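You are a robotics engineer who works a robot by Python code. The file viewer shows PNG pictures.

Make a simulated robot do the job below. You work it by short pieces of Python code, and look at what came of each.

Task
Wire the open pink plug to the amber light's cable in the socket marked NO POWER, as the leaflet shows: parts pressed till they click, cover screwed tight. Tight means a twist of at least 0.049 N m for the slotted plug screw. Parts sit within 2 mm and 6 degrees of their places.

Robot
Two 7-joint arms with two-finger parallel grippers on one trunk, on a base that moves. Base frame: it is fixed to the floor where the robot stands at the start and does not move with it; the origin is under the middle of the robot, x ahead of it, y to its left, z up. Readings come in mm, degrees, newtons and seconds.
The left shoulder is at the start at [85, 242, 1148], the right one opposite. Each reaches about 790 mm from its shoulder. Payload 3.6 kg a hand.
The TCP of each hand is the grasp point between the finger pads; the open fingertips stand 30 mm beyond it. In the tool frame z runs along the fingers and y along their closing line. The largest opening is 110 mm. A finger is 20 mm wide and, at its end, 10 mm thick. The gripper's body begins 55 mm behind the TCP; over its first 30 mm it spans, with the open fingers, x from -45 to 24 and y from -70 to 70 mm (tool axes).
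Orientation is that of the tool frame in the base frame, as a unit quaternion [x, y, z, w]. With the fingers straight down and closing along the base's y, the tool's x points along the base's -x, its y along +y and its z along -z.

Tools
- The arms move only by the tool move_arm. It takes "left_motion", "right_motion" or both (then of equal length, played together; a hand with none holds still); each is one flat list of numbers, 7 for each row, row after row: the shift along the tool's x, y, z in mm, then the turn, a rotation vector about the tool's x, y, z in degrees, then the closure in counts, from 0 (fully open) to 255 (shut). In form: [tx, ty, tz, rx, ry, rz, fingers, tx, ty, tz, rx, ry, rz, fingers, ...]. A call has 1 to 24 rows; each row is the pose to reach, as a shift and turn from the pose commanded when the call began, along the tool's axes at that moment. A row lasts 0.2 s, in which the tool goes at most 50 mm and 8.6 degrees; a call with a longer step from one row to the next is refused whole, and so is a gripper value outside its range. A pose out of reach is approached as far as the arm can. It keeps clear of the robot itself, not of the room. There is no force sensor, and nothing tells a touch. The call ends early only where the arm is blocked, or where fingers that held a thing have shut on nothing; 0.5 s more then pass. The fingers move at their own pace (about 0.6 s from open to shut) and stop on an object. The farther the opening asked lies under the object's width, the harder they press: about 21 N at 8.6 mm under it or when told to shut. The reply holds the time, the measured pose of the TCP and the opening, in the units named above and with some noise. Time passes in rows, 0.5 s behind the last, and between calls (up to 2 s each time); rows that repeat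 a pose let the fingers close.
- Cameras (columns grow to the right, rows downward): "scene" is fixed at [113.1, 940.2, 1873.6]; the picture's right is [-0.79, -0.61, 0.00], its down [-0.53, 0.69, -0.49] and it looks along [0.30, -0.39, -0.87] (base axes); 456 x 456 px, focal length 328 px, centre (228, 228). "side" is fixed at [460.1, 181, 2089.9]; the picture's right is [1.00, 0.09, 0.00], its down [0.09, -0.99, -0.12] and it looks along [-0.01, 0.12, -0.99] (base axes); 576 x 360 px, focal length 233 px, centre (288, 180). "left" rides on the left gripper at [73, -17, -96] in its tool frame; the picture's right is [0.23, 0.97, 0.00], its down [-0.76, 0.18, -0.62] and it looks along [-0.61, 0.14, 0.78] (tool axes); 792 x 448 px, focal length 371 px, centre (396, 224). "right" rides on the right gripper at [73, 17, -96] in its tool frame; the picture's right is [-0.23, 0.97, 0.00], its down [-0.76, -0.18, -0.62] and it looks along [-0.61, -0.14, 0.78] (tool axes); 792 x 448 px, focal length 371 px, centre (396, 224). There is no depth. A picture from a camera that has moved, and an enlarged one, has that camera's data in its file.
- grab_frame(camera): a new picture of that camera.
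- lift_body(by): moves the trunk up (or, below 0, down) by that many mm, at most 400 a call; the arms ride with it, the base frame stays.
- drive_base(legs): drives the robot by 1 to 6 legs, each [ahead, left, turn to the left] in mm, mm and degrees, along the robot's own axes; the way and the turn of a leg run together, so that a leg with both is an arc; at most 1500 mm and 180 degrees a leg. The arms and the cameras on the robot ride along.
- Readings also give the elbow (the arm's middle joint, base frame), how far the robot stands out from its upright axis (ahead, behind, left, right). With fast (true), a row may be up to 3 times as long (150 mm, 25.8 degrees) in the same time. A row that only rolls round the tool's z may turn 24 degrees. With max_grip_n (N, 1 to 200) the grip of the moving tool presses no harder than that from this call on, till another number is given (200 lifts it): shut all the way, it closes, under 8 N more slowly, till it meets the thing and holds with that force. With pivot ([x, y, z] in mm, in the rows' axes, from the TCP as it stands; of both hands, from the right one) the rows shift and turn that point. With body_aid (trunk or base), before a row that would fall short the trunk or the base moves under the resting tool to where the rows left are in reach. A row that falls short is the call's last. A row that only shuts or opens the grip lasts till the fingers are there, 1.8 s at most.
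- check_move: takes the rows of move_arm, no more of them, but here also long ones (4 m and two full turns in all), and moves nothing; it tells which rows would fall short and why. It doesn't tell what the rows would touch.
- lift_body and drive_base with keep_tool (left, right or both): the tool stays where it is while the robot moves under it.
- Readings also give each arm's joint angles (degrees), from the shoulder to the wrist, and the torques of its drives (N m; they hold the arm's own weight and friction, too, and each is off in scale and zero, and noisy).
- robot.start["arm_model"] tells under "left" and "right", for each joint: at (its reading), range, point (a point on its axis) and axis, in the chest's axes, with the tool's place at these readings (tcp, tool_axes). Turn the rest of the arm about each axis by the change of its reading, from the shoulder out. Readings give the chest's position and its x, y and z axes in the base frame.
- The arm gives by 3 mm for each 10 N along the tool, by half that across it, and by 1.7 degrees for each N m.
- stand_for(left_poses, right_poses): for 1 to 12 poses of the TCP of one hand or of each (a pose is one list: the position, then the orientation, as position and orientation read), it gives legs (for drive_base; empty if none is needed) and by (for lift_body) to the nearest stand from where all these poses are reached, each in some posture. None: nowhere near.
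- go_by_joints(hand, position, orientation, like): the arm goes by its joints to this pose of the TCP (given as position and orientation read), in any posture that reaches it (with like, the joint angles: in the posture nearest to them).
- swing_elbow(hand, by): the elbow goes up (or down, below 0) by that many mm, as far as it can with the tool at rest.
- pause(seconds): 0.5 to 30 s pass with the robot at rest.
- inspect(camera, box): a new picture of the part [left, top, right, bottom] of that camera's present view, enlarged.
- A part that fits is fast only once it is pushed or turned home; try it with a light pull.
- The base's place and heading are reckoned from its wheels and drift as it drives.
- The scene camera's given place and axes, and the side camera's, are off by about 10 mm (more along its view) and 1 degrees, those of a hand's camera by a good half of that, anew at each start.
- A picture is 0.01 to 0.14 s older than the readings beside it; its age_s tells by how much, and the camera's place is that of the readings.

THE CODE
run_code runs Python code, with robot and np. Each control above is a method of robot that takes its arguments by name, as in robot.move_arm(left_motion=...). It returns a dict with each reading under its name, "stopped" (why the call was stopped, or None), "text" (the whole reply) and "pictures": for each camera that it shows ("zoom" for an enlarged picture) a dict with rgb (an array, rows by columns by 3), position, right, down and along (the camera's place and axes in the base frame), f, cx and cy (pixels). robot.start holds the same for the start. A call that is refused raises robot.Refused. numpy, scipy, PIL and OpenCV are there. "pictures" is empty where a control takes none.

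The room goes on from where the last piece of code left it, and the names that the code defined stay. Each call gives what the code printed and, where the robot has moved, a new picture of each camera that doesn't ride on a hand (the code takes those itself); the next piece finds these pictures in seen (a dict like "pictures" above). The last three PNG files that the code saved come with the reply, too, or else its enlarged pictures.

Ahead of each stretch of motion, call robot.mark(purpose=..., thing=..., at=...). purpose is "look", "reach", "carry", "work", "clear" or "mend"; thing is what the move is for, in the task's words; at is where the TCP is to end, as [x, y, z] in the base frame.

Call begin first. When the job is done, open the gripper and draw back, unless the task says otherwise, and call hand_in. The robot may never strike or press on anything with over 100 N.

Request:
begin()

```text
The code runs in /workdir/runs/start0.
clock: 0.0
left_position: [320.6, 472.4, 1065.4]
left_orientation: [-0.001, 1.0, 0.0, -0.001]
left_finger_gap: 109.9
left_joint angles: [-42.2, 81.2, 78.8, 121.2, 163.9, -153.4, 89.7]
left_joint torques: [4.25, 6.77, 6.44, -0.75, -0.02, 0.06, 0.03]
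left_elbow: [73.5, 556.8, 1131.9]
right_position: [348.5, 11.2, 1056.2]
right_orientation: [0.0, 1.0, 0.0, 0.001]
right_finger_gap: 110.3
right_joint angles: [128.3, 11.5, -96.7, 113.7, 143.2, -94.3, 126.4]
right_joint torques: [10.14, 2.15, 5.56, -2.48, 0.07, -0.04, 0.35]
right_elbow: [362.5, -276.2, 1289.6]
trunk travel left (down, up): [-264.0, 499.0]
robot x, y, heading: [-2.1, -1.4, -0.2]
stands out: [433.0, 270.0, 617.0, 335.0]
chest position: [66.5, 0.2, 1151.5]
chest axes: [[0.9833, 0.0, -0.1818], [0.0, 1.0, -0.0002], [0.1818, 0.0002, 0.9833]]
at 0 s; pictures: scene, side
```

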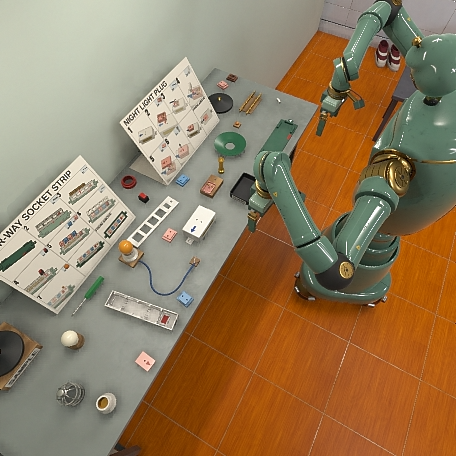

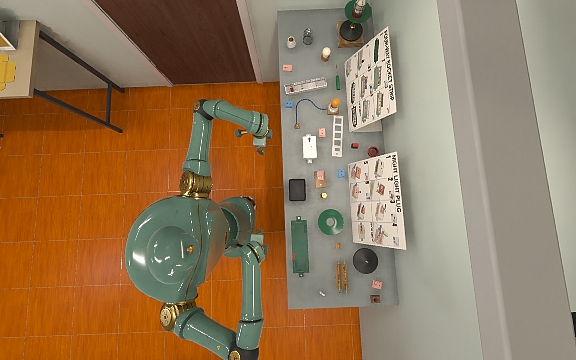

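```python
from PIL import Image
import json
def save(p,name,scale=1):
    im=Image.fromarray(np.asarray(p['rgb']).astype(np.uint8))
    if scale!=1: im=im.resize((int(im.width*scale),int(im.height*scale)),Image.LANCZOS)
    im.save(name)
def zoom(cam,box,name,scale=1):
    r=robot.inspect(camera=cam,box=box)
    p=r['pictures']['zoom']
    save(p,name,scale)
    return p
print(robot.start.keys())
print(robot.start['arm_model'])
z1=zoom('scene',[115,50,225,190],'a.png')
print({k:(v if k!='rgb' else v.shape) for k,v in z1.items()})
z2=zoom('side',[340,145,420,255],'b.png')
z3=zoom('side',[275,85,365,215],'c.png')
print({k:(v if k!='rgb' else v.shape) for k,v in z3.items()})
```

```text
dict_keys(['stopped', 'text', 'clock', 'left_position', 'left_orientation', 'left_finger_gap', 'left_joint angles', 'left_joint torques', 'left_elbow', 'right_position', 'right_orientation', 'right_finger_gap', 'right_joint angles', 'right_joint torques', 'right_elbow', 'trunk travel left (down, up)', 'robot x, y, heading', 'stands out', 'chest position', 'chest axes', 'pictures', 'arm_model'])
{'left': {'at': [-42.15, 81.17, 78.76, 121.19, 163.86, -153.37, 89.69], 'range': [[-66.0, 170.0], [-23.0, 147.0], [-147.0, 147.0], [2.0, 144.0], [-164.0, 164.0], [-164.0, 164.0], [-172.0, 172.0]], 'point': [[19.4, 173.4, 0.2], [19.4, 241.5, 0.2], [9.8, 334.0, -10.4], [10.5, 554.2, -18.1], [87.5, 545.8, 39.8], [231.0, 470.7, 149.8], [241.0, 470.8, 95.7]], 'axis': [[0.0, -1.0, -0.0002], [0.7417, 0.0002, -0.6708], [0.103, -0.9882, 0.1136], [0.5983, -0.0297, -0.8007], [-0.7331, 0.3831, -0.562], [-0.9422, -0.0059, 0.335], [-0.1811, -0.0005, 0.9835]], 'slides': [False, False, False, False, False, False, False], 'tcp': [265.4, 470.8, -37.0], 'tool_axes': [[-0.9835, -0.001, -0.1811], [-0.0011, 1.0, 0.0003],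 [0.1811, 0.0005, -0.9835]]}, 'right': {'at': [128.29, 11.51, -96.73, 113.74, 143.25, -94.27, 126.44], 'range': [[-66.0, 170.0], [-23.0, 147.0], [-147.0, 147.0], [2.0, 144.0], [-164.0, 164.0], [-164.0, 164.0], [-172.0, 172.0]], 'point': [[19.4, -173.9, 0.2], [19.4, -242.0, 0.1], [91.4, -260.6, 57.0], [266.0, -275.9, 190.6], [279.9, -180.3, 187.3], [260.1, 9.9, 144.9], [270.2, 10.0, 90.9]], 'axis': [[0.0, -1.0, -0.0002], [0.62, 0.0002, -0.7846], [0.7688, -0.1996, 0.6075], [-0.5974, 0.1146, 0.7937], [-0.1008, 0.9712, -0.2161], [0.7763, 0.5146, -0.3641], [0.1829, 0.0004, -0.9831]], 'slides': [False, False, False, False, False, False, False], 'tcp': [294.9, 10.0, -41.9], 'tool_axes': [[-0.9831, -0.0001, -0.1829], [-0.0002, 1.0, 0.0003], [0.1829, 0.0004, -0.9831]]}}
{'position': array([ 113.1,  940.2, 1873.6]), 'right': array([-0.7947, -0.607 ,  0.    ]), 'down': array([-0.5274,  0.6906, -0.4949]), 'along': array([ 0.3004, -0.3933, -0.869 ]), 'f': 1069.0, 'cx': 416.9, 'cy': 579.8, 'age_s': 0.027, 'rgb': (456, 456, 3)}
{'position': array([ 460.1,  181. , 2089.9]), 'right': array([0.996 , 0.0891, 0.    ]), 'down': array([ 0.0884, -0.9883, -0.1244]), 'along': array([-0.0111,  0.1239, -0.9922]), 'f': 644.2, 'cx': 199.4, 'cy': 263.1, 'age_s': 0.027, 'rgb': (360, 576, 3)}
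at 0 s; pictures: a.png, b.png, c.png
```

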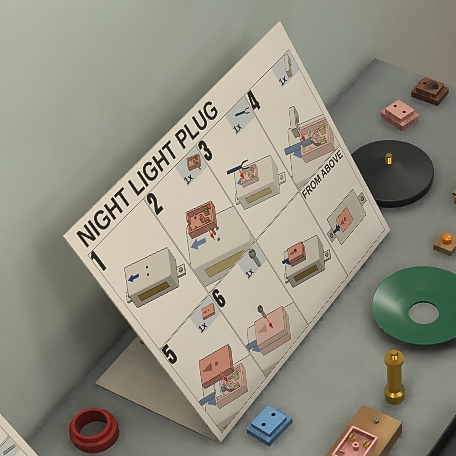

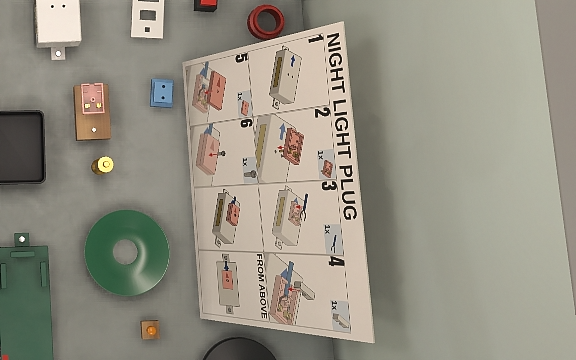

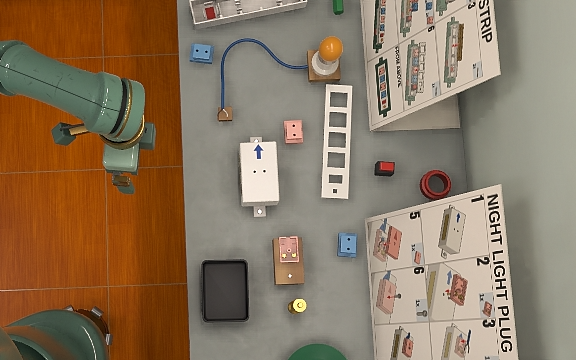

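```python
z1=zoom('scene',[125,95,175,145],'a.png',2)
z2=zoom('scene',[160,60,215,115],'b.png',2)
z3=zoom('scene',[145,125,200,180],'c.png',2)
```

```text
at 0 s; pictures: a.png, b.png, c.png
```

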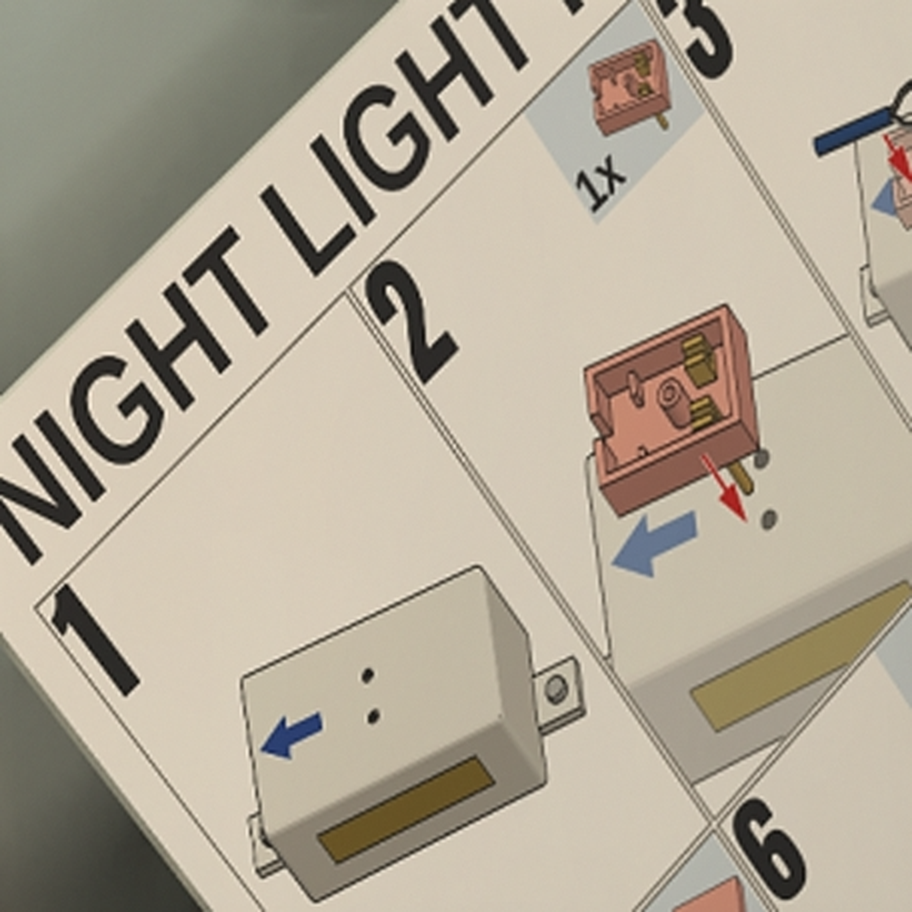

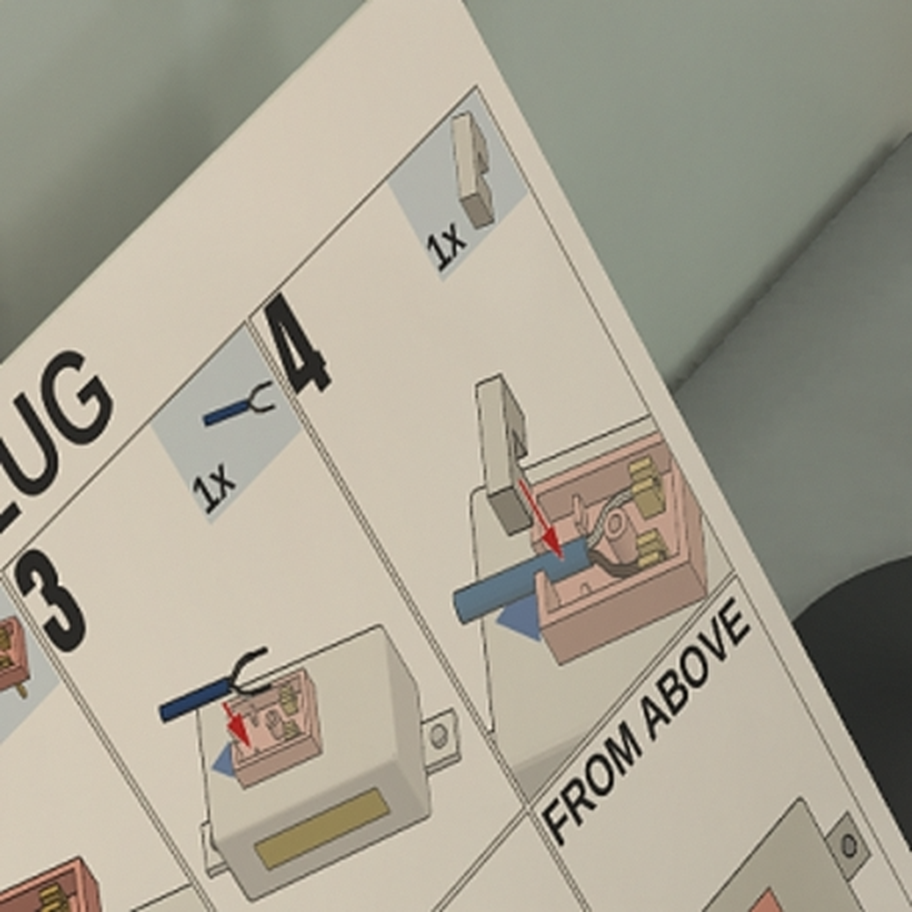

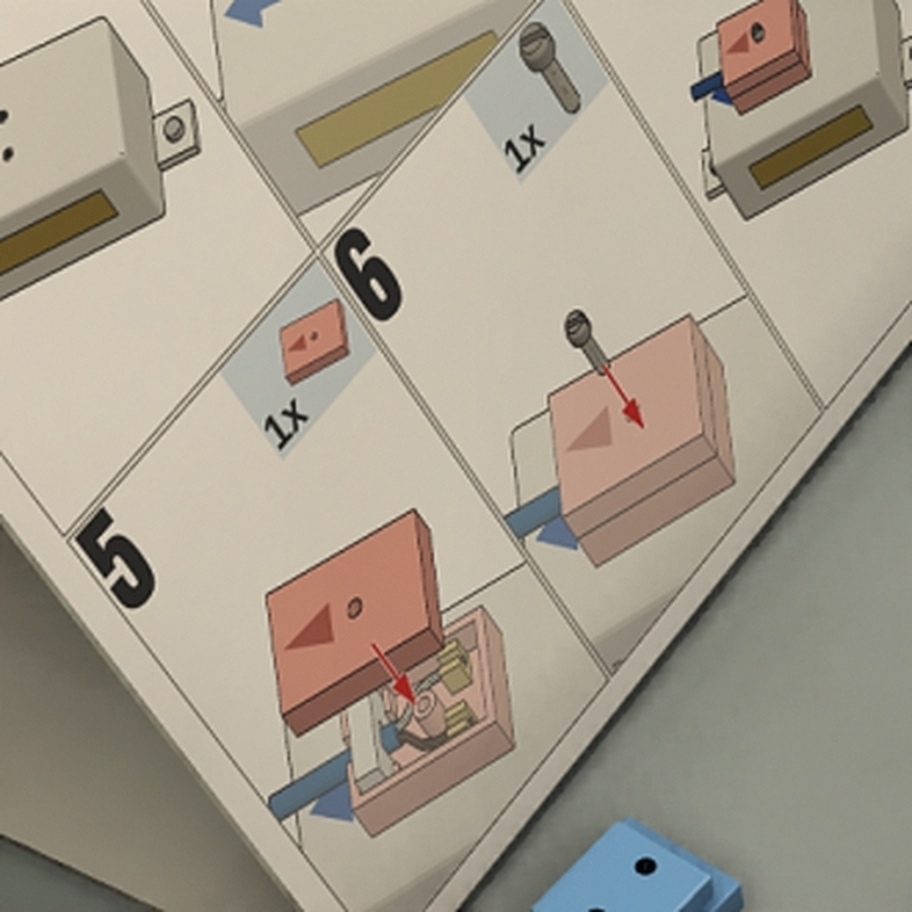

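```python
z1=zoom('side',[280,155,360,205],'a.png',2)
z2=zoom('side',[280,90,360,140],'b.png',2)
z3=zoom('side',[305,255,395,311],'c.png',2)
```

```text
at 0 s; pictures: a.png, b.png, c.png
```

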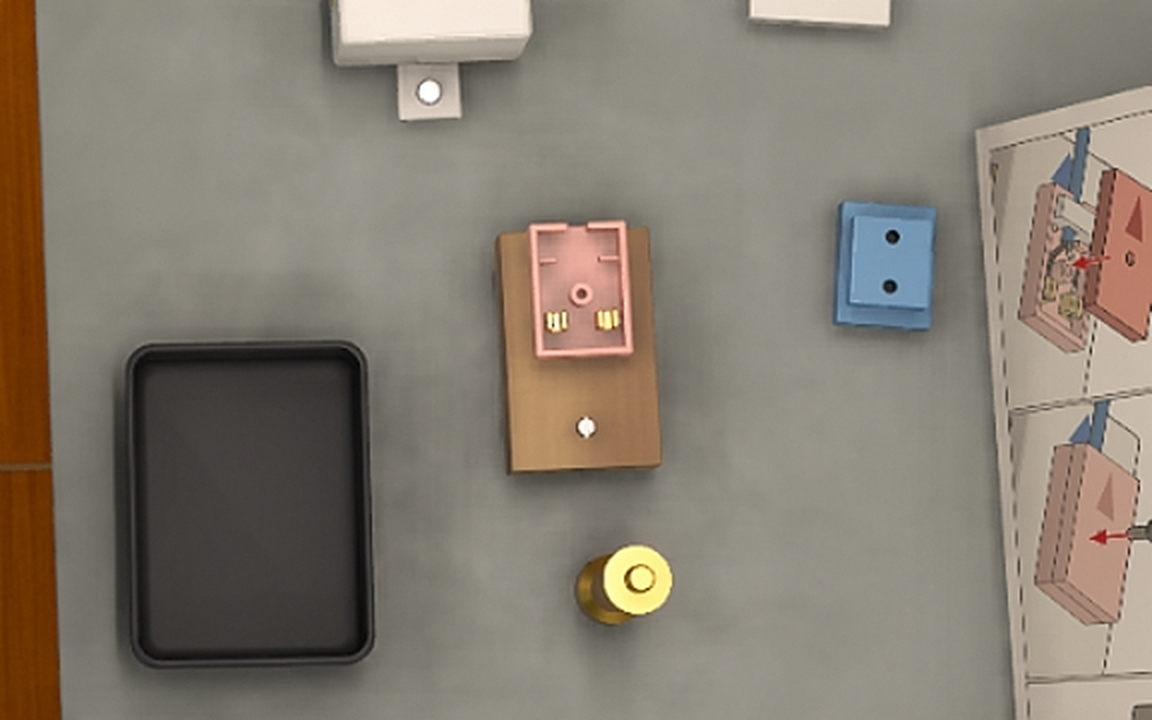

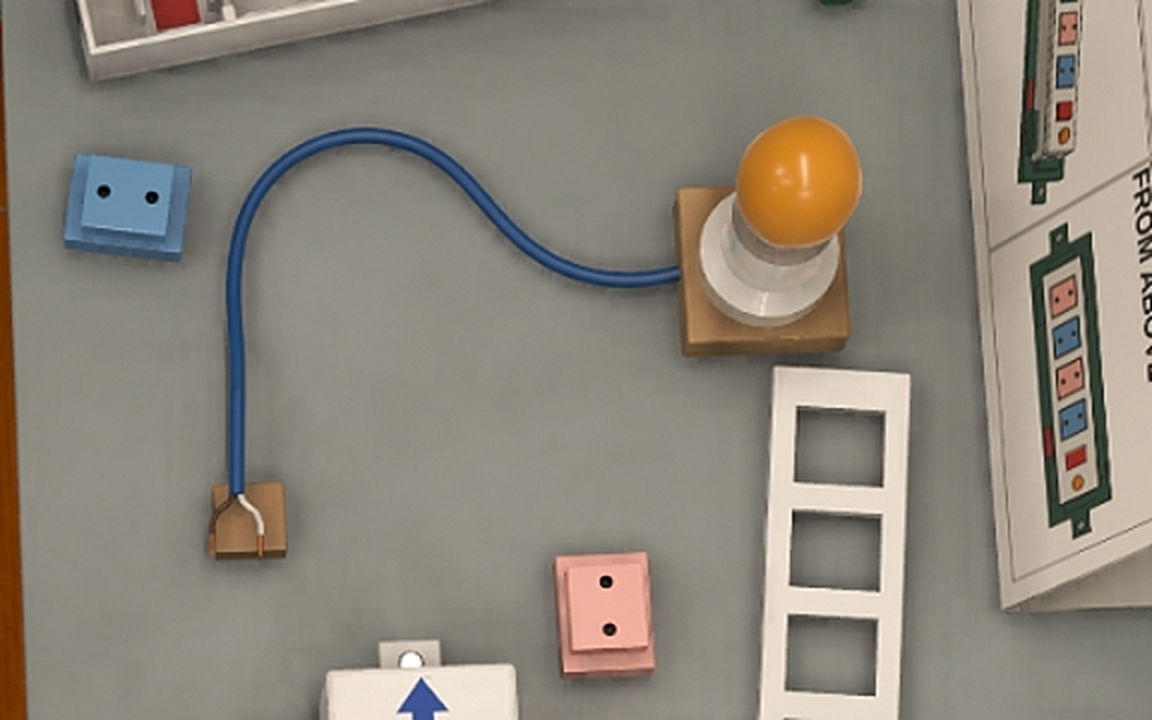

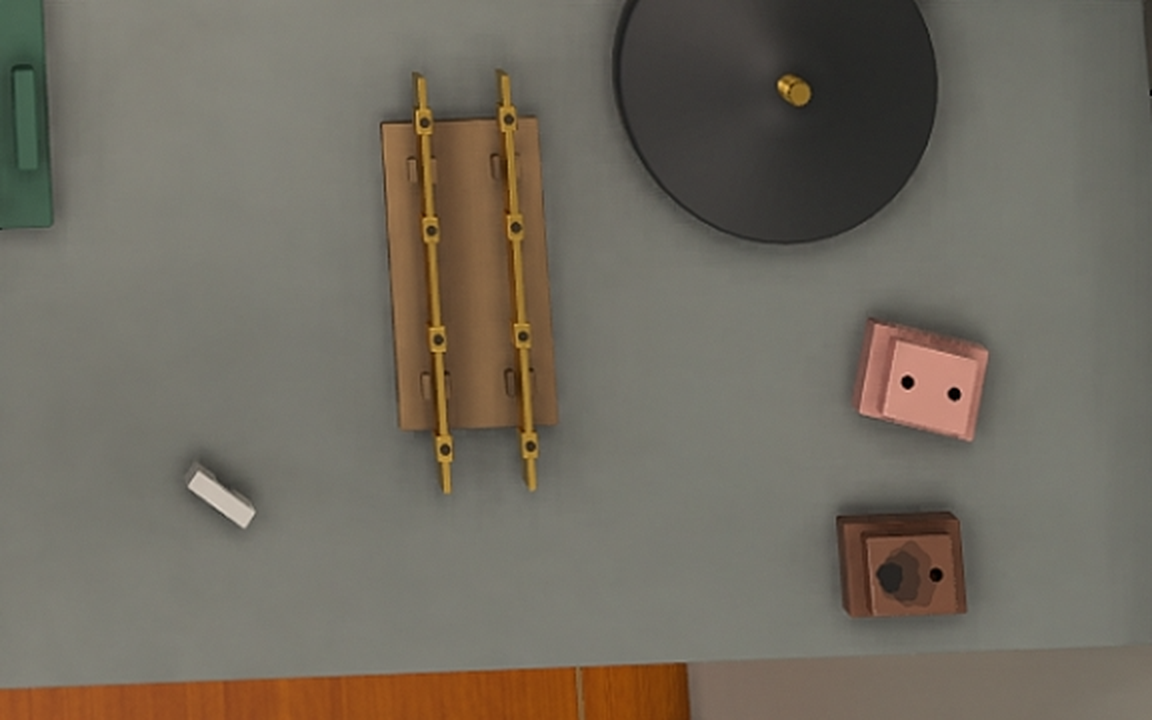

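```python
z1=zoom('side',[275,50,355,100],'a.png',2)
z2=zoom('scene',[180,165,240,245],'b.png',2)
z3=zoom('scene',[180,105,230,155],'c.png',2)
```

```text
at 0 s; pictures: a.png, b.png, c.png
```

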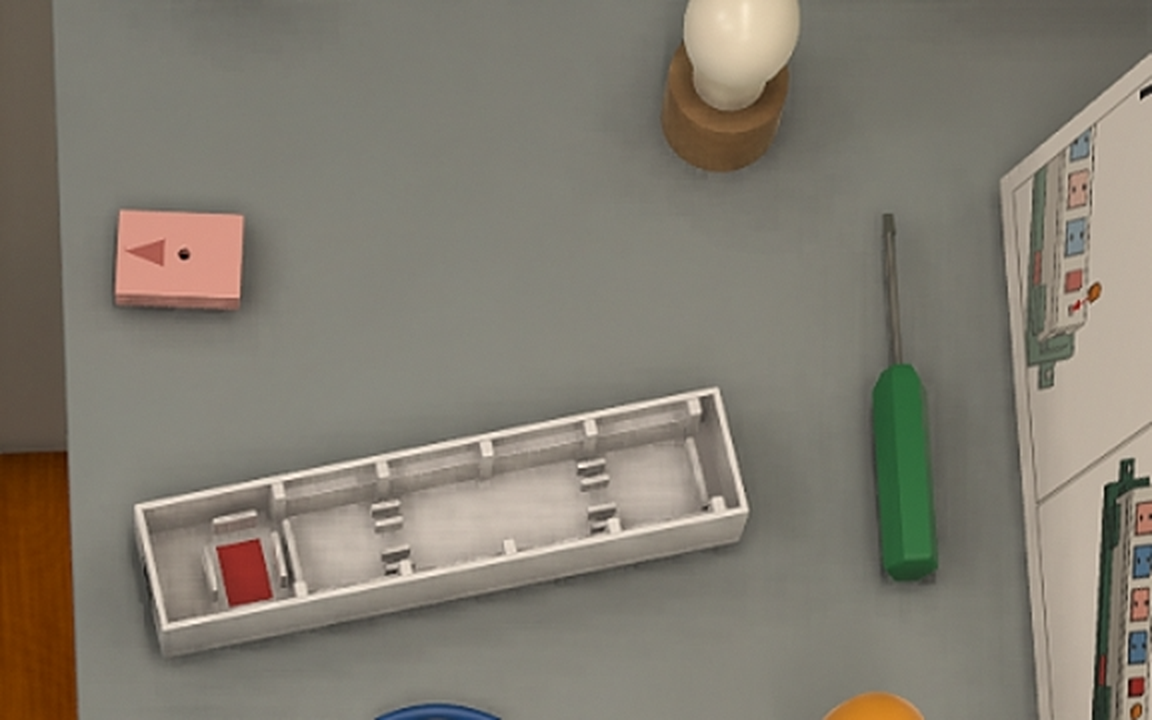

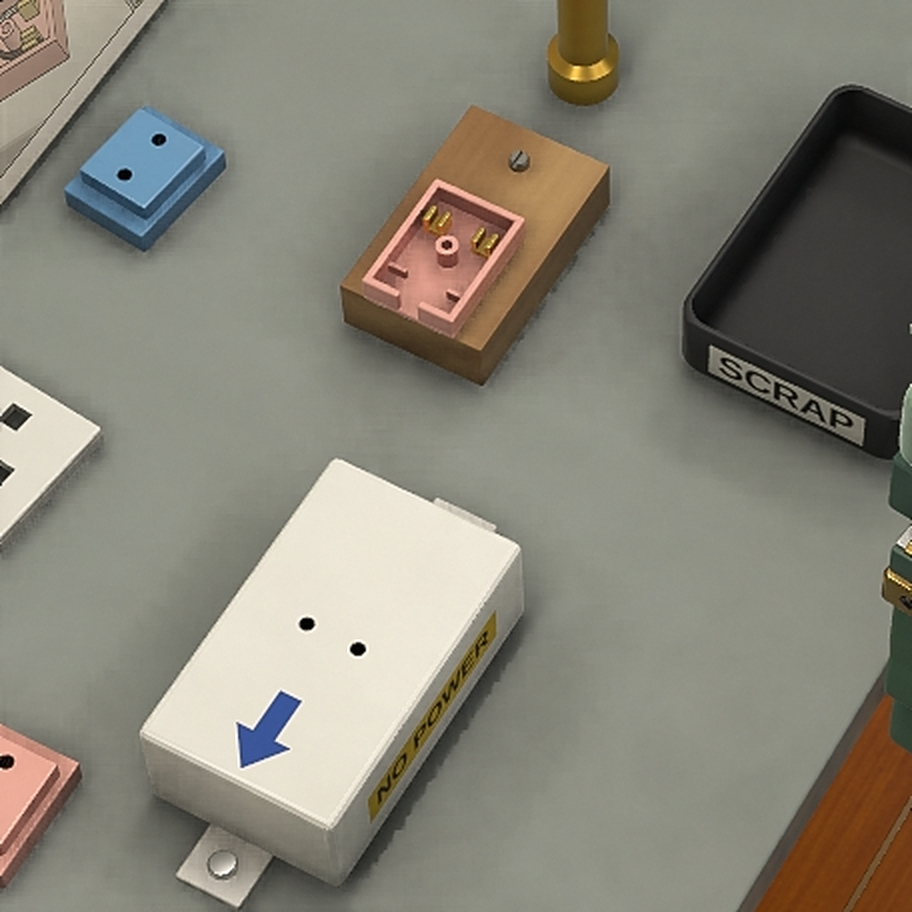

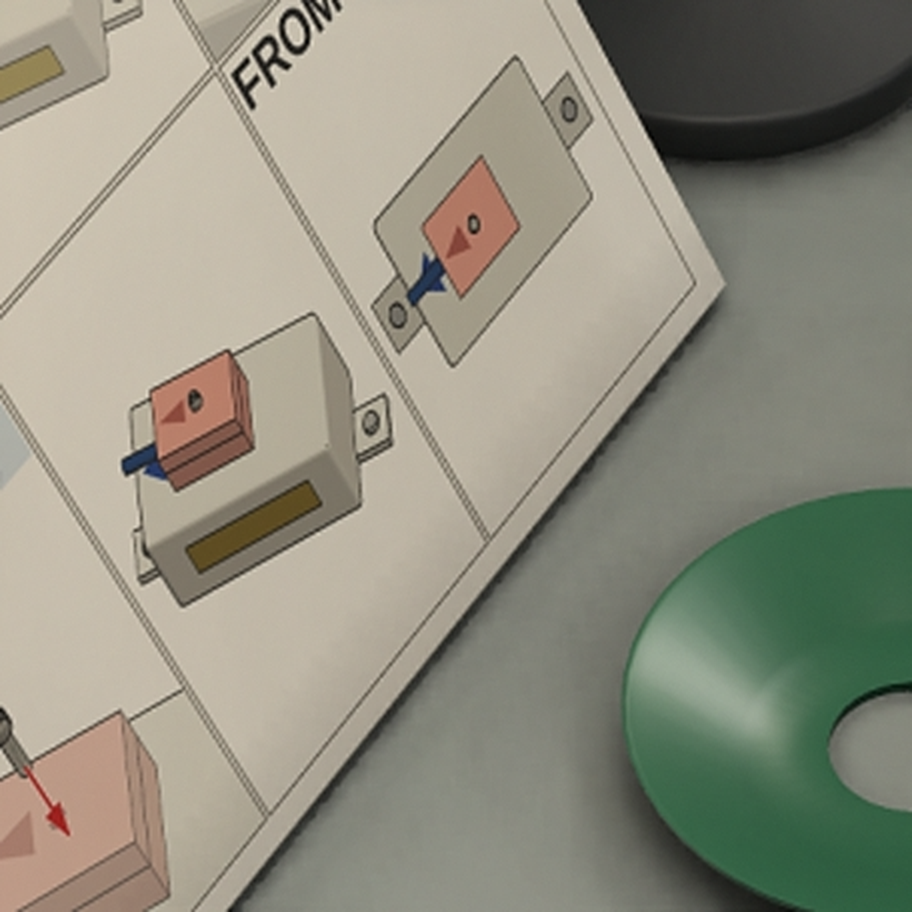

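```python
rl=robot.grab_frame(camera='left'); rr=robot.grab_frame(camera='right')
print(rl['text'])
pl=rl['pictures']['left']; pr=rr['pictures']['right']
print({k:(v if k!='rgb' else v.shape) for k,v in pl.items()})
save(pl,'a.png',1.5); save(pr,'b.png',1.5)
z3=zoom('scene',[60,225,210,375],'c.png',2)
```

```text
taken
{'position': array([ 248.1,  453.4, 1160.6]), 'right': array([-2.292e-01,  9.734e-01,  2.000e-04]), 'down': array([0.7616, 0.1792, 0.6228]), 'along': array([ 0.6062,  0.1428, -0.7824]), 'f': 371.0, 'cx': 396.0, 'cy': 224.0, 'age_s': 0.025, 'rgb': (448, 792, 3)}
at 0 s; pictures: a.png, b.png, c.png
```

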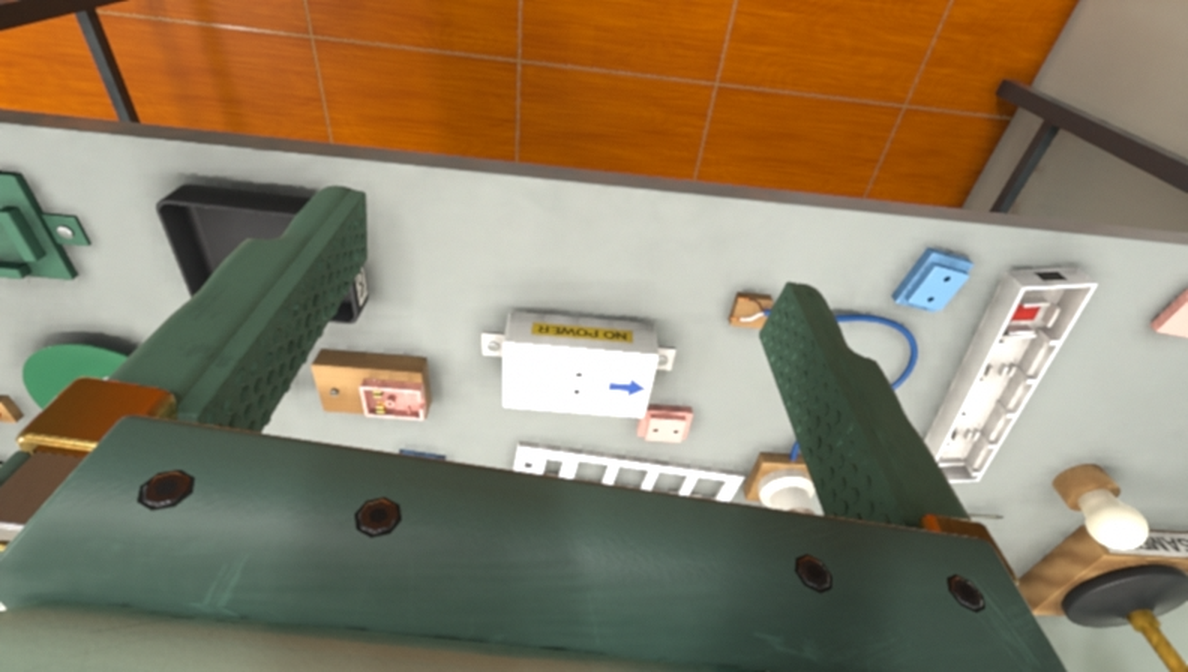

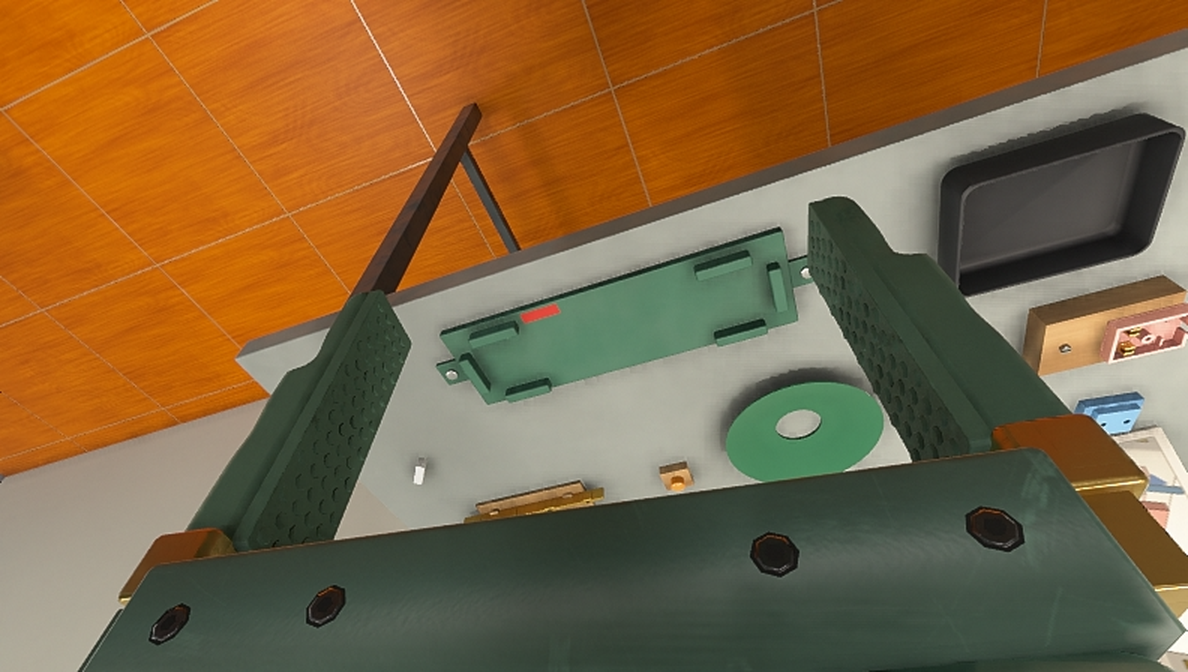

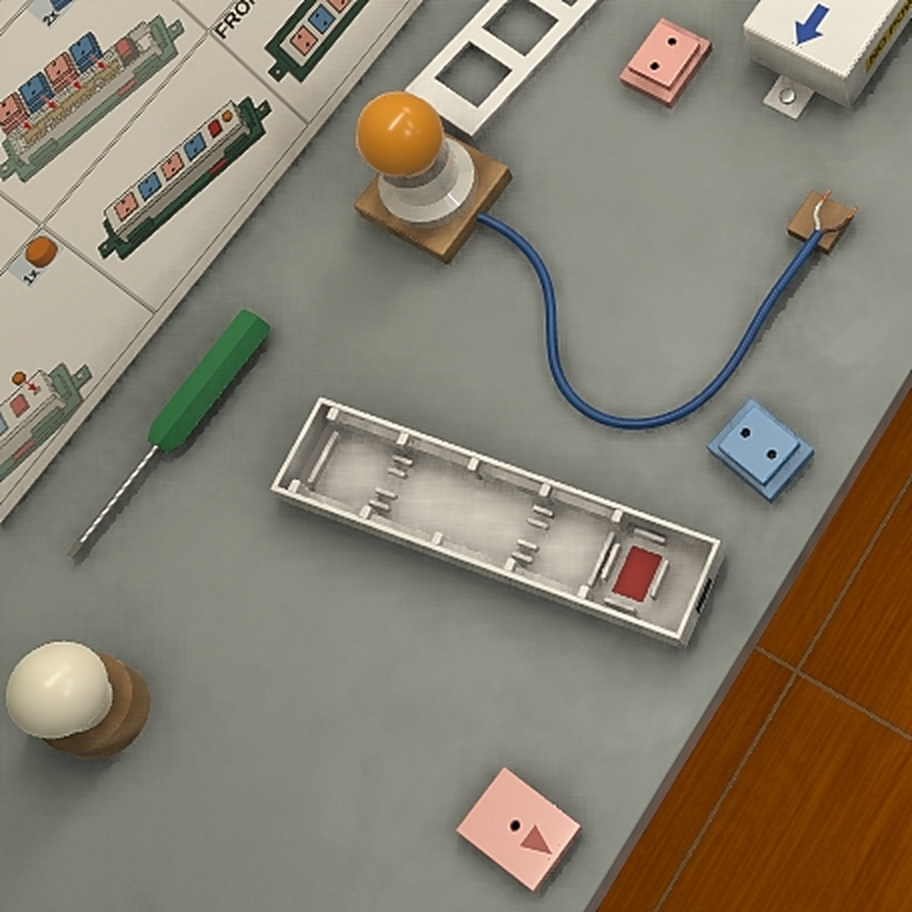

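```python
np.set_printoptions(precision=3,suppress=True,linewidth=150)
for i in range(4):
    r=robot.grab_frame(camera='left'); p=r['pictures']['left']; print(p['position'],p['right'],p['along'],list(r.keys()) if i==0 else '')
for i in range(4):
    r=robot.grab_frame(camera='right'); p=r['pictures']['right']; print(p['position'],p['right'],p['along'])
r=robot.inspect(camera='left',box=[300,200,432,275]); p=r['pictures']['zoom']; print(r['text']); print({k:(v if k!='rgb' else v.shape) for k,v in p.items()})
r=robot.check_move(left_motion=[0,0,0,0,0,0,0]); print(r)
print([m for m in dir(robot) if not m.startswith('_')])
```

```text
[ 248.1  453.4 1160.6] [-0.229  0.973  0.   ] [ 0.606  0.143 -0.782] ['stopped', 'text', 'taken', 'pictures']
[ 248.1  453.4 1160.6] [-0.229  0.973  0.   ] [ 0.606  0.143 -0.782] 
[ 248.1  453.4 1160.6] [-0.229  0.973  0.   ] [ 0.606  0.143 -0.782] 
[ 248.1  453.4 1160.6] [-0.229  0.973  0.   ] [ 0.606  0.143 -0.782] 
[ 276.9   27.2 1151. ] [0.227 0.974 0.001] [ 0.606 -0.14  -0.783]
[ 276.9   27.2 1151. ] [0.227 0.974 0.001] [ 0.606 -0.14  -0.783]
[ 276.9   27.2 1151. ] [0.227 0.974 0.001] [ 0.606 -0.14  -0.783]
[ 276.9   27.2 1151. ] [0.227 0.974 0.001] [ 0.606 -0.14  -0.783]
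5.97 times; it has an f, cx and cy of its own
{'position': array([ 248.1,  453.4, 1160.6]), 'right': array([-0.229,  0.973,  0.   ]), 'down': array([0.762, 0.179, 0.623]), 'along': array([ 0.606,  0.143, -0.782]), 'f': 2216.0, 'cx': 575.2, 'cy': 143.4, 'age_s': 0.025, 'rgb': (448, 792, 3)}
{'stopped': None, 'text': 'every row is in reach', 'every row is in reach': '', 'pictures': {}}
['Refused', 'start']
at 0 s; pictures: scene, side, 025_zoom.png
```

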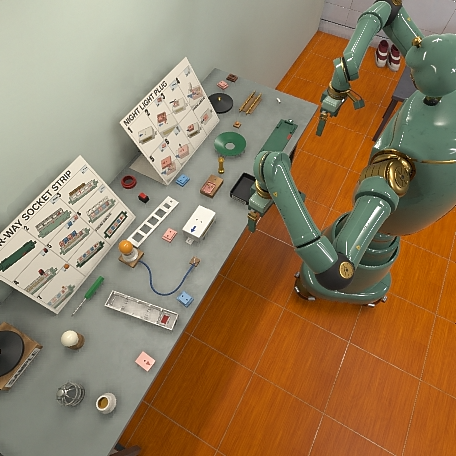

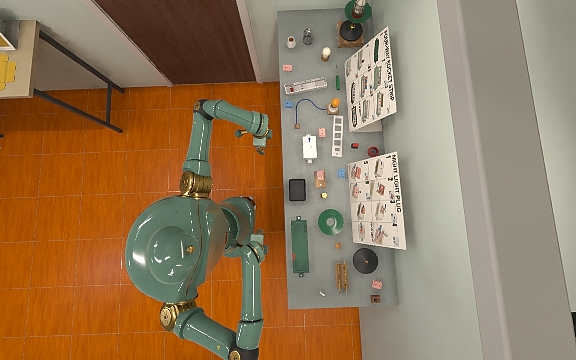

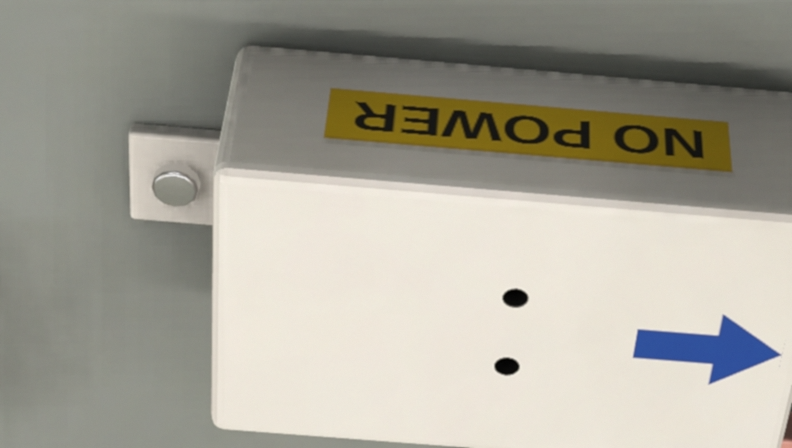

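```python
import cv2
from scipy.spatial.transform import Rotation as Rot
from scipy.optimize import least_squares
def ray(p,u,v):
    d=p['along']+p['right']*(u-p['cx'])/p['f']+p['down']*(v-p['cy'])/p['f']
    return np.array(p['position'],float), d/np.linalg.norm(d)
def proj(p,P):
    d=np.asarray(P,float)-p['position']
    z=d@p['along']
    return np.stack([p['cx']+p['f']*(d@p['right'])/z, p['cy']+p['f']*(d@p['down'])/z],-1)
def tri(obs):
    A=np.zeros((3,3)); b=np.zeros(3); rs=[ray(*o) for o in obs]
    for c,d in rs:
        M=np.eye(3)-np.outer(d,d); A+=M; b+=M@c
    X=np.linalg.solve(A,b)
    return X,[float(np.linalg.norm(np.cross(X-c,d))) for c,d in rs]
def onz(p,u,v,z):
    c,d=ray(p,u,v); return c+d*(z-c[2])/d[2]
def Z(cam,box): return robot.inspect(camera=cam,box=box)['pictures']['zoom']
sA=Z('side',[280,155,360,205]); sB=Z('side',[280,90,360,140]); sC=Z('side',[305,255,395,311]); sD=Z('side',[275,50,355,100])
cA=Z('scene',[180,165,240,245]); cB=Z('scene',[60,225,210,375])
def T(*o): 
    X,e=tri([(p,u/2,v/2) for p,u,v in o]); return X.round(1),np.round(e,1)
print('boss',T((sA,581,294),(cA,447,245)))
print('screw',T((sA,586,427),(cA,519,159)))
print('block corner top',T((sA,662,464),(cA,472,106)))
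print('block corner bottom',T((sA,496,236),(cA,483,385)))
print('blue hole',T((sA,892,237),(cA,124,175)))
print('cover hole',T((sD,184,254),(cB,515,826)))
print('sd tip',T((sD,888,214),(cB,73,556)))
print('cable fork',T((sB,237,493),(cB,818,233)))
print('blue2',T((sB,104,191),(cB,772,454)))
print('with left: screw',tri([(sA,586/2,427/2),(cA,519/2,159/2),(pl,335/1.5,392/1.5),(pr,1065/1.5,349/1.5)]))
print('hands only: screw',tri([(pl,335/1.5,392/1.5),(pr,1065/1.5,349/1.5)]))
print('grip',tri([(sC,221/2,499/2),(pr,419/1.5,476/1.5),(seen['scene'],278.5,101)]))
z=zoom('right',[214,278,346,353],'a.png',1.5)
z=zoom('scene',[258,81,298,121],'b.png',2)
z=zoom('left',[180,220,312,295],'c.png',1.5)
```

```text
boss (array([623. , 378.1, 862.3]), array([7.9, 7.9]))
screw (array([630. , 330. , 854.2]), array([8.5, 8.5]))
block corner top (array([659.6, 319.3, 849.8]), array([8.4, 8.4]))
block corner bottom (array([591.8, 401.2, 834.6]), array([6.8, 6.8]))
blue hole (array([739.9, 412.9, 844.3]), array([7.3, 7.3]))
cover hole (array([387.9, 978.4, 854. ]), array([0.4, 0.4]))
sd tip (array([ 664.1, 1024.3,  845.9]), array([1.5, 1.5]))
cable fork (array([469.2, 652.8, 849.4]), array([4.7, 4.7]))
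blue2 (array([406.3, 765.5, 857. ]), array([3.1, 3.1]))
with left: screw (array([632.323, 321.162, 823.219]), [10.218458326178007, 19.321080021562878, 12.029965197362342, 4.925726341719753])
hands only: screw (array([621.589, 315.814, 823.307]), [2.386428437012104, 2.386428437012141])
grip (array([ 691.558, -243.917,  804.826]), [13.032334328314725, 10.013099597992873, 21.814027581181275])
at 0 s; pictures: a.png, b.png, c.png
```

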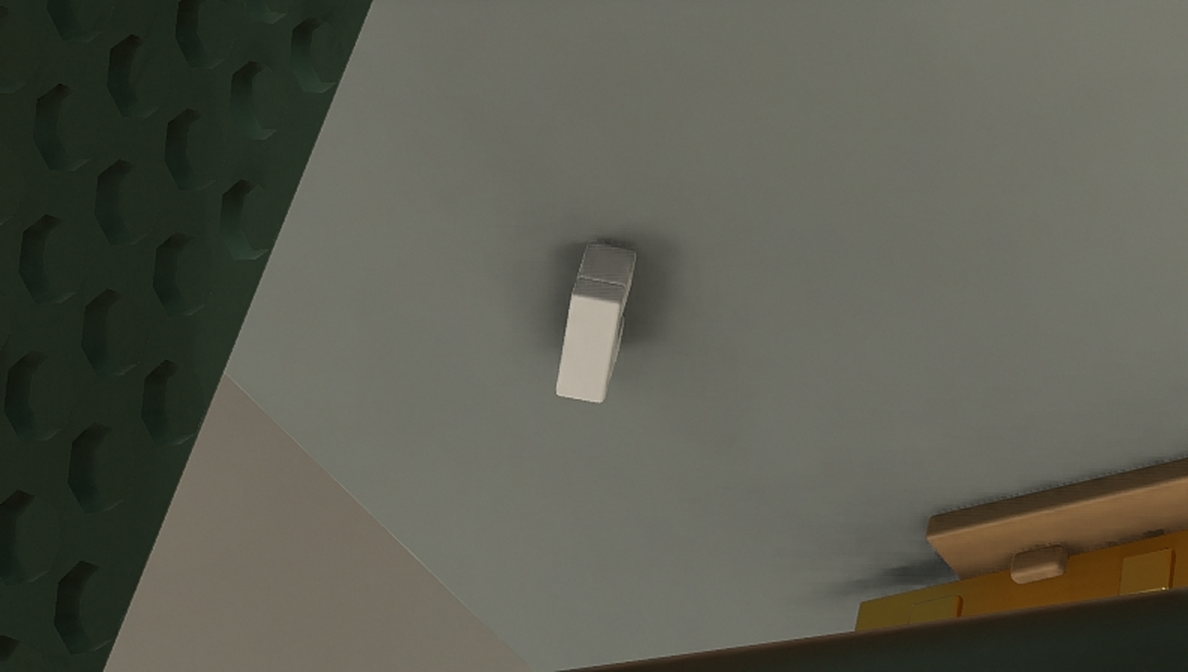

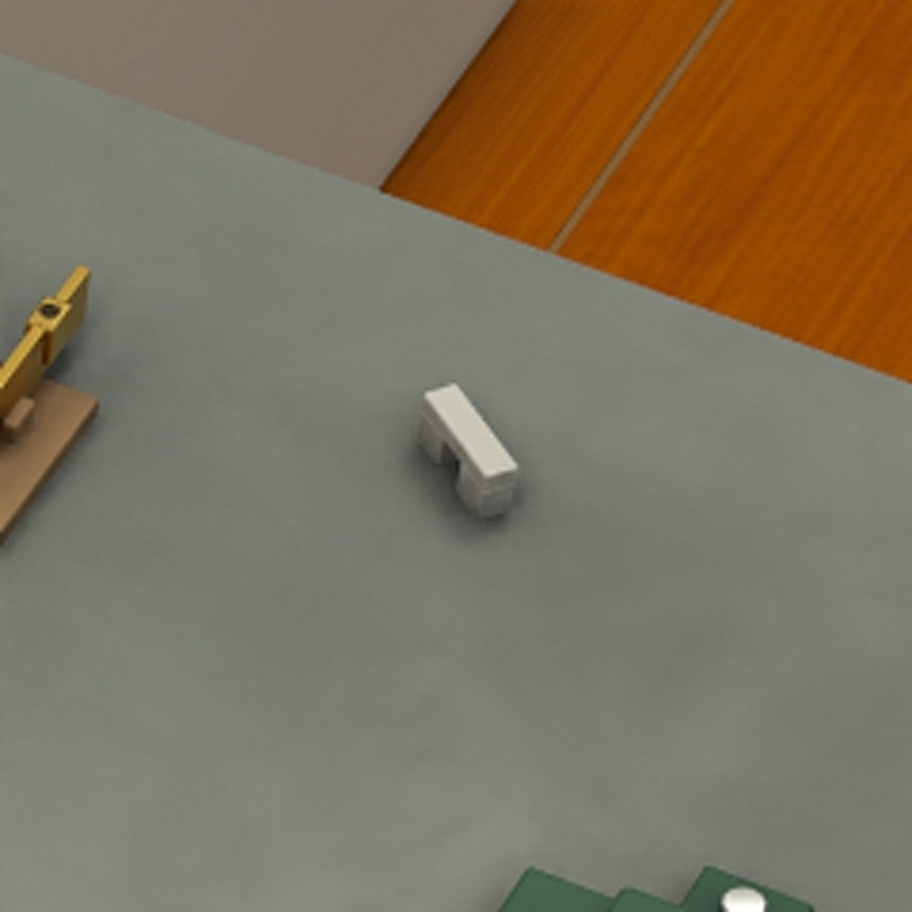

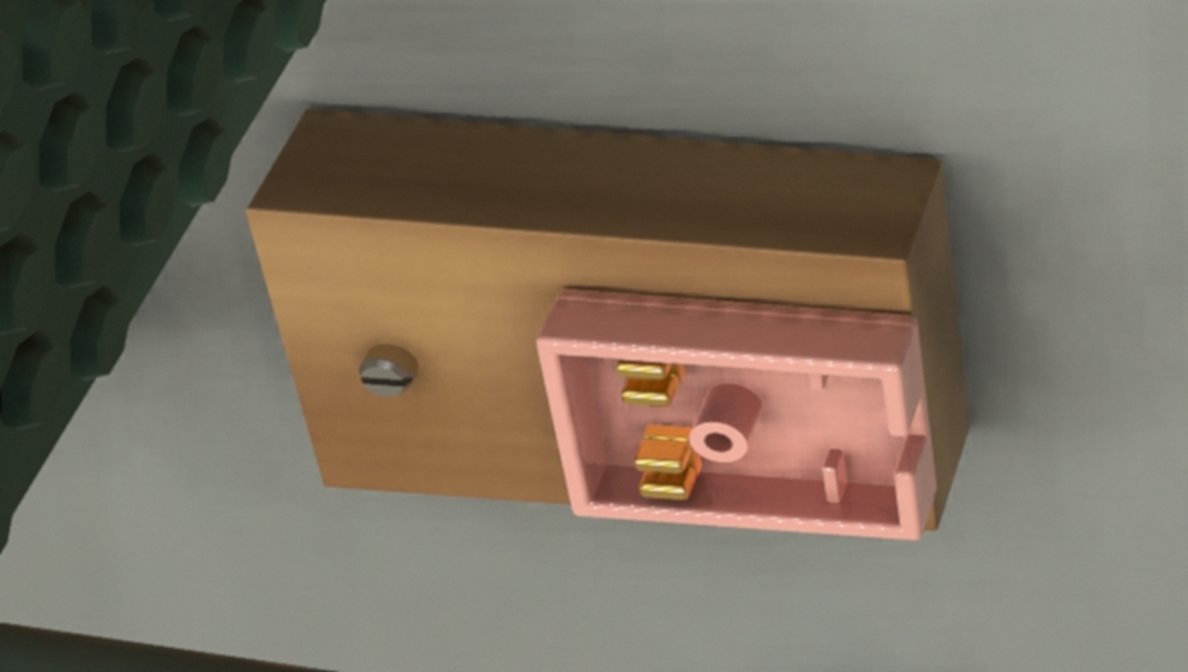

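```python
from PIL import ImageDraw
SZ={'scene':(456,456),'side':(576,360),'left':(792,448),'right':(792,448)}
def zat(cam,u,v,k=6):
    W,H=SZ[cam]; w=W/k; h=H/k
    l=min(max(u-w/2,0),W-w); t=min(max(v-h/2,0),H-h)
    p=Z(cam,[int(round(l)),int(round(t)),int(round(l))+int(round(w)),min(H,int(round(t))+int(h))]); p['cam']=cam
    return p
def full(cam):
    p=robot.grab_frame(camera=cam)['pictures'][cam]; p['cam']=cam; return p
def tofull(p,u,v,pf):
    return np.array([pf['cx']+(u-p['cx'])*pf['f']/p['f'], pf['cy']+(v-p['cy'])*pf['f']/p['f']])
def blobs(p,thr=45,amin=8,amax=4000):
    g=np.asarray(p['rgb']).astype(float).max(2)
    n,lab,st,cen=cv2.connectedComponentsWithStats((g<thr).astype(np.uint8))
    return [(cen[i]+0.5,st[i,4]) for i in range(1,n) if amin<=st[i,4]<=amax and st[i,4]>0.5*st[i,2]*st[i,3]]
F0={c:full(c) for c in SZ}
def montage(items,name,cols=4,half=60,sc=2.5):
    n=len(items); rows=(n+cols-1)//cols; S=int(2*half*sc)
    M=Image.new('RGB',(cols*S,rows*S))
    for i,(p,u,v,lab,marks) in enumerate(items):
        im=Image.fromarray(np.asarray(p['rgb']).astype(np.uint8))
        l=int(round(u))-half;t=int(round(v))-half
        c=im.crop((l,t,l+2*half,t+2*half)).resize((S,S),Image.BICUBIC); d=ImageDraw.Draw(c)
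        d.text((2,2),f'{lab} o=({l},{t})',fill=(255,255,0))
        for j,m in enumerate(marks):
            x=(m[0]-l)*sc;y=(m[1]-t)*sc
            d.line((x-4,y,x+4,y),fill=(0,255,0)); d.line((x,y-4,x,y+4),fill=(0,255,0)); d.text((x+5,y+3),str(j),fill=(0,255,0))
        M.paste(c,((i%cols)*S,(i//cols)*S))
    M.save(name)
spots={'sock':{'scene':(201.8,220.8),'side':(309.8,147),'left':(385.5,256)},
'boss':{'scene':(209.2,186.5),'side':(320.3,175.4),'left':(260,269),'right':(765.5,227.5)},
'blue1':{'scene':(182.4,178.8),'side':(341.9,173.2),'right':(742,273)},
'blue2':{'scene':(184.7,298),'side':(288.9,103.5),'left':(625,193)},
'pink1':{'scene':(169,233.9),'side':(322.2,132),'left':(443,284)},
'cover':{'scene':(144.7,360.8),'side':(287.8,67.6)},
'pink2':{'scene':(222.5,84),'side':(377.7,285.2)},
'tabA':{'scene':(264,160),'side':(298.5,218),'left':(43,155),'right':(537,182)},
'tabB':{'scene':(290.5,120.5),'side':(301,275),'right':(301,250)},
'grip':{'scene':(278.6,100),'side':(322.3,293.8),'right':(279.5,317)},
}
ZS={}; items=[]
for k,d in spots.items():
    for c,(u,v) in d.items():
        p=zat(c,u,v); ZS[k,c]=p
        uv=tofull(F0[c],u,v,p)
        b=[x[0] for x in blobs(p,70) if np.linalg.norm(x[0]-uv)<58]
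        items.append((p,uv[0],uv[1],k+' '+c,b)); print(k,c,[x.round(1) for x in b])
montage(items[:12],'a.png'); montage(items[12:24],'b.png'); montage(items[24:],'c.png')
```

```text
sock scene [array([197.5, 220.4]), array([224.4, 233.9])]
sock side [array([275.7, 179.9]), array([297.1, 179.3]), array([245.5, 200. ])]
sock left [array([395.9, 187.4]), array([387.4, 256. ])]
boss scene []
boss side []
boss left []
boss right []
blue1 scene [array([239.5, 217.5]), array([221.6, 236. ])]
blue1 side [array([287.8, 170.6]), array([286.8, 191.5])]
blue1 right []
blue2 scene [array([213.7, 217.3]), array([239.6, 238.5])]
blue2 side [array([277.2, 175.8]), array([297.4, 178.4])]
blue2 left [array([434.2, 183.1]), array([368.5, 263.8])]
pink1 scene [array([237.3, 215.2]), array([220.1, 239.4])]
pink1 side [array([288.5, 170.5]), array([290. , 190.3])]
pink1 left [array([360.8, 241.7]), array([441.5, 247. ])]
cover scene [array([226.8, 226.9])]
cover side []
pink2 scene [array([224. , 219.3]), array([240.7, 230.2])]
pink2 side [array([275.5, 179. ]), array([297.5, 184.1])]
tabA scene [array([173.7, 222.7])]
tabA side [array([289. , 169.5]), array([246.5, 207. ]), array([293.5, 215.3])]
tabA left []
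tabA right [array([420.6, 202. ]), array([441.6, 211.3])]
tabB scene [array([219.5, 251.2])]
tabB side [array([255.5, 134.5]), array([240.5, 164. ]), array([302.5, 182.5])]
tabB right []
grip scene []
grip side []
grip right []
at 0 s; pictures: a.png, b.png, c.png
```

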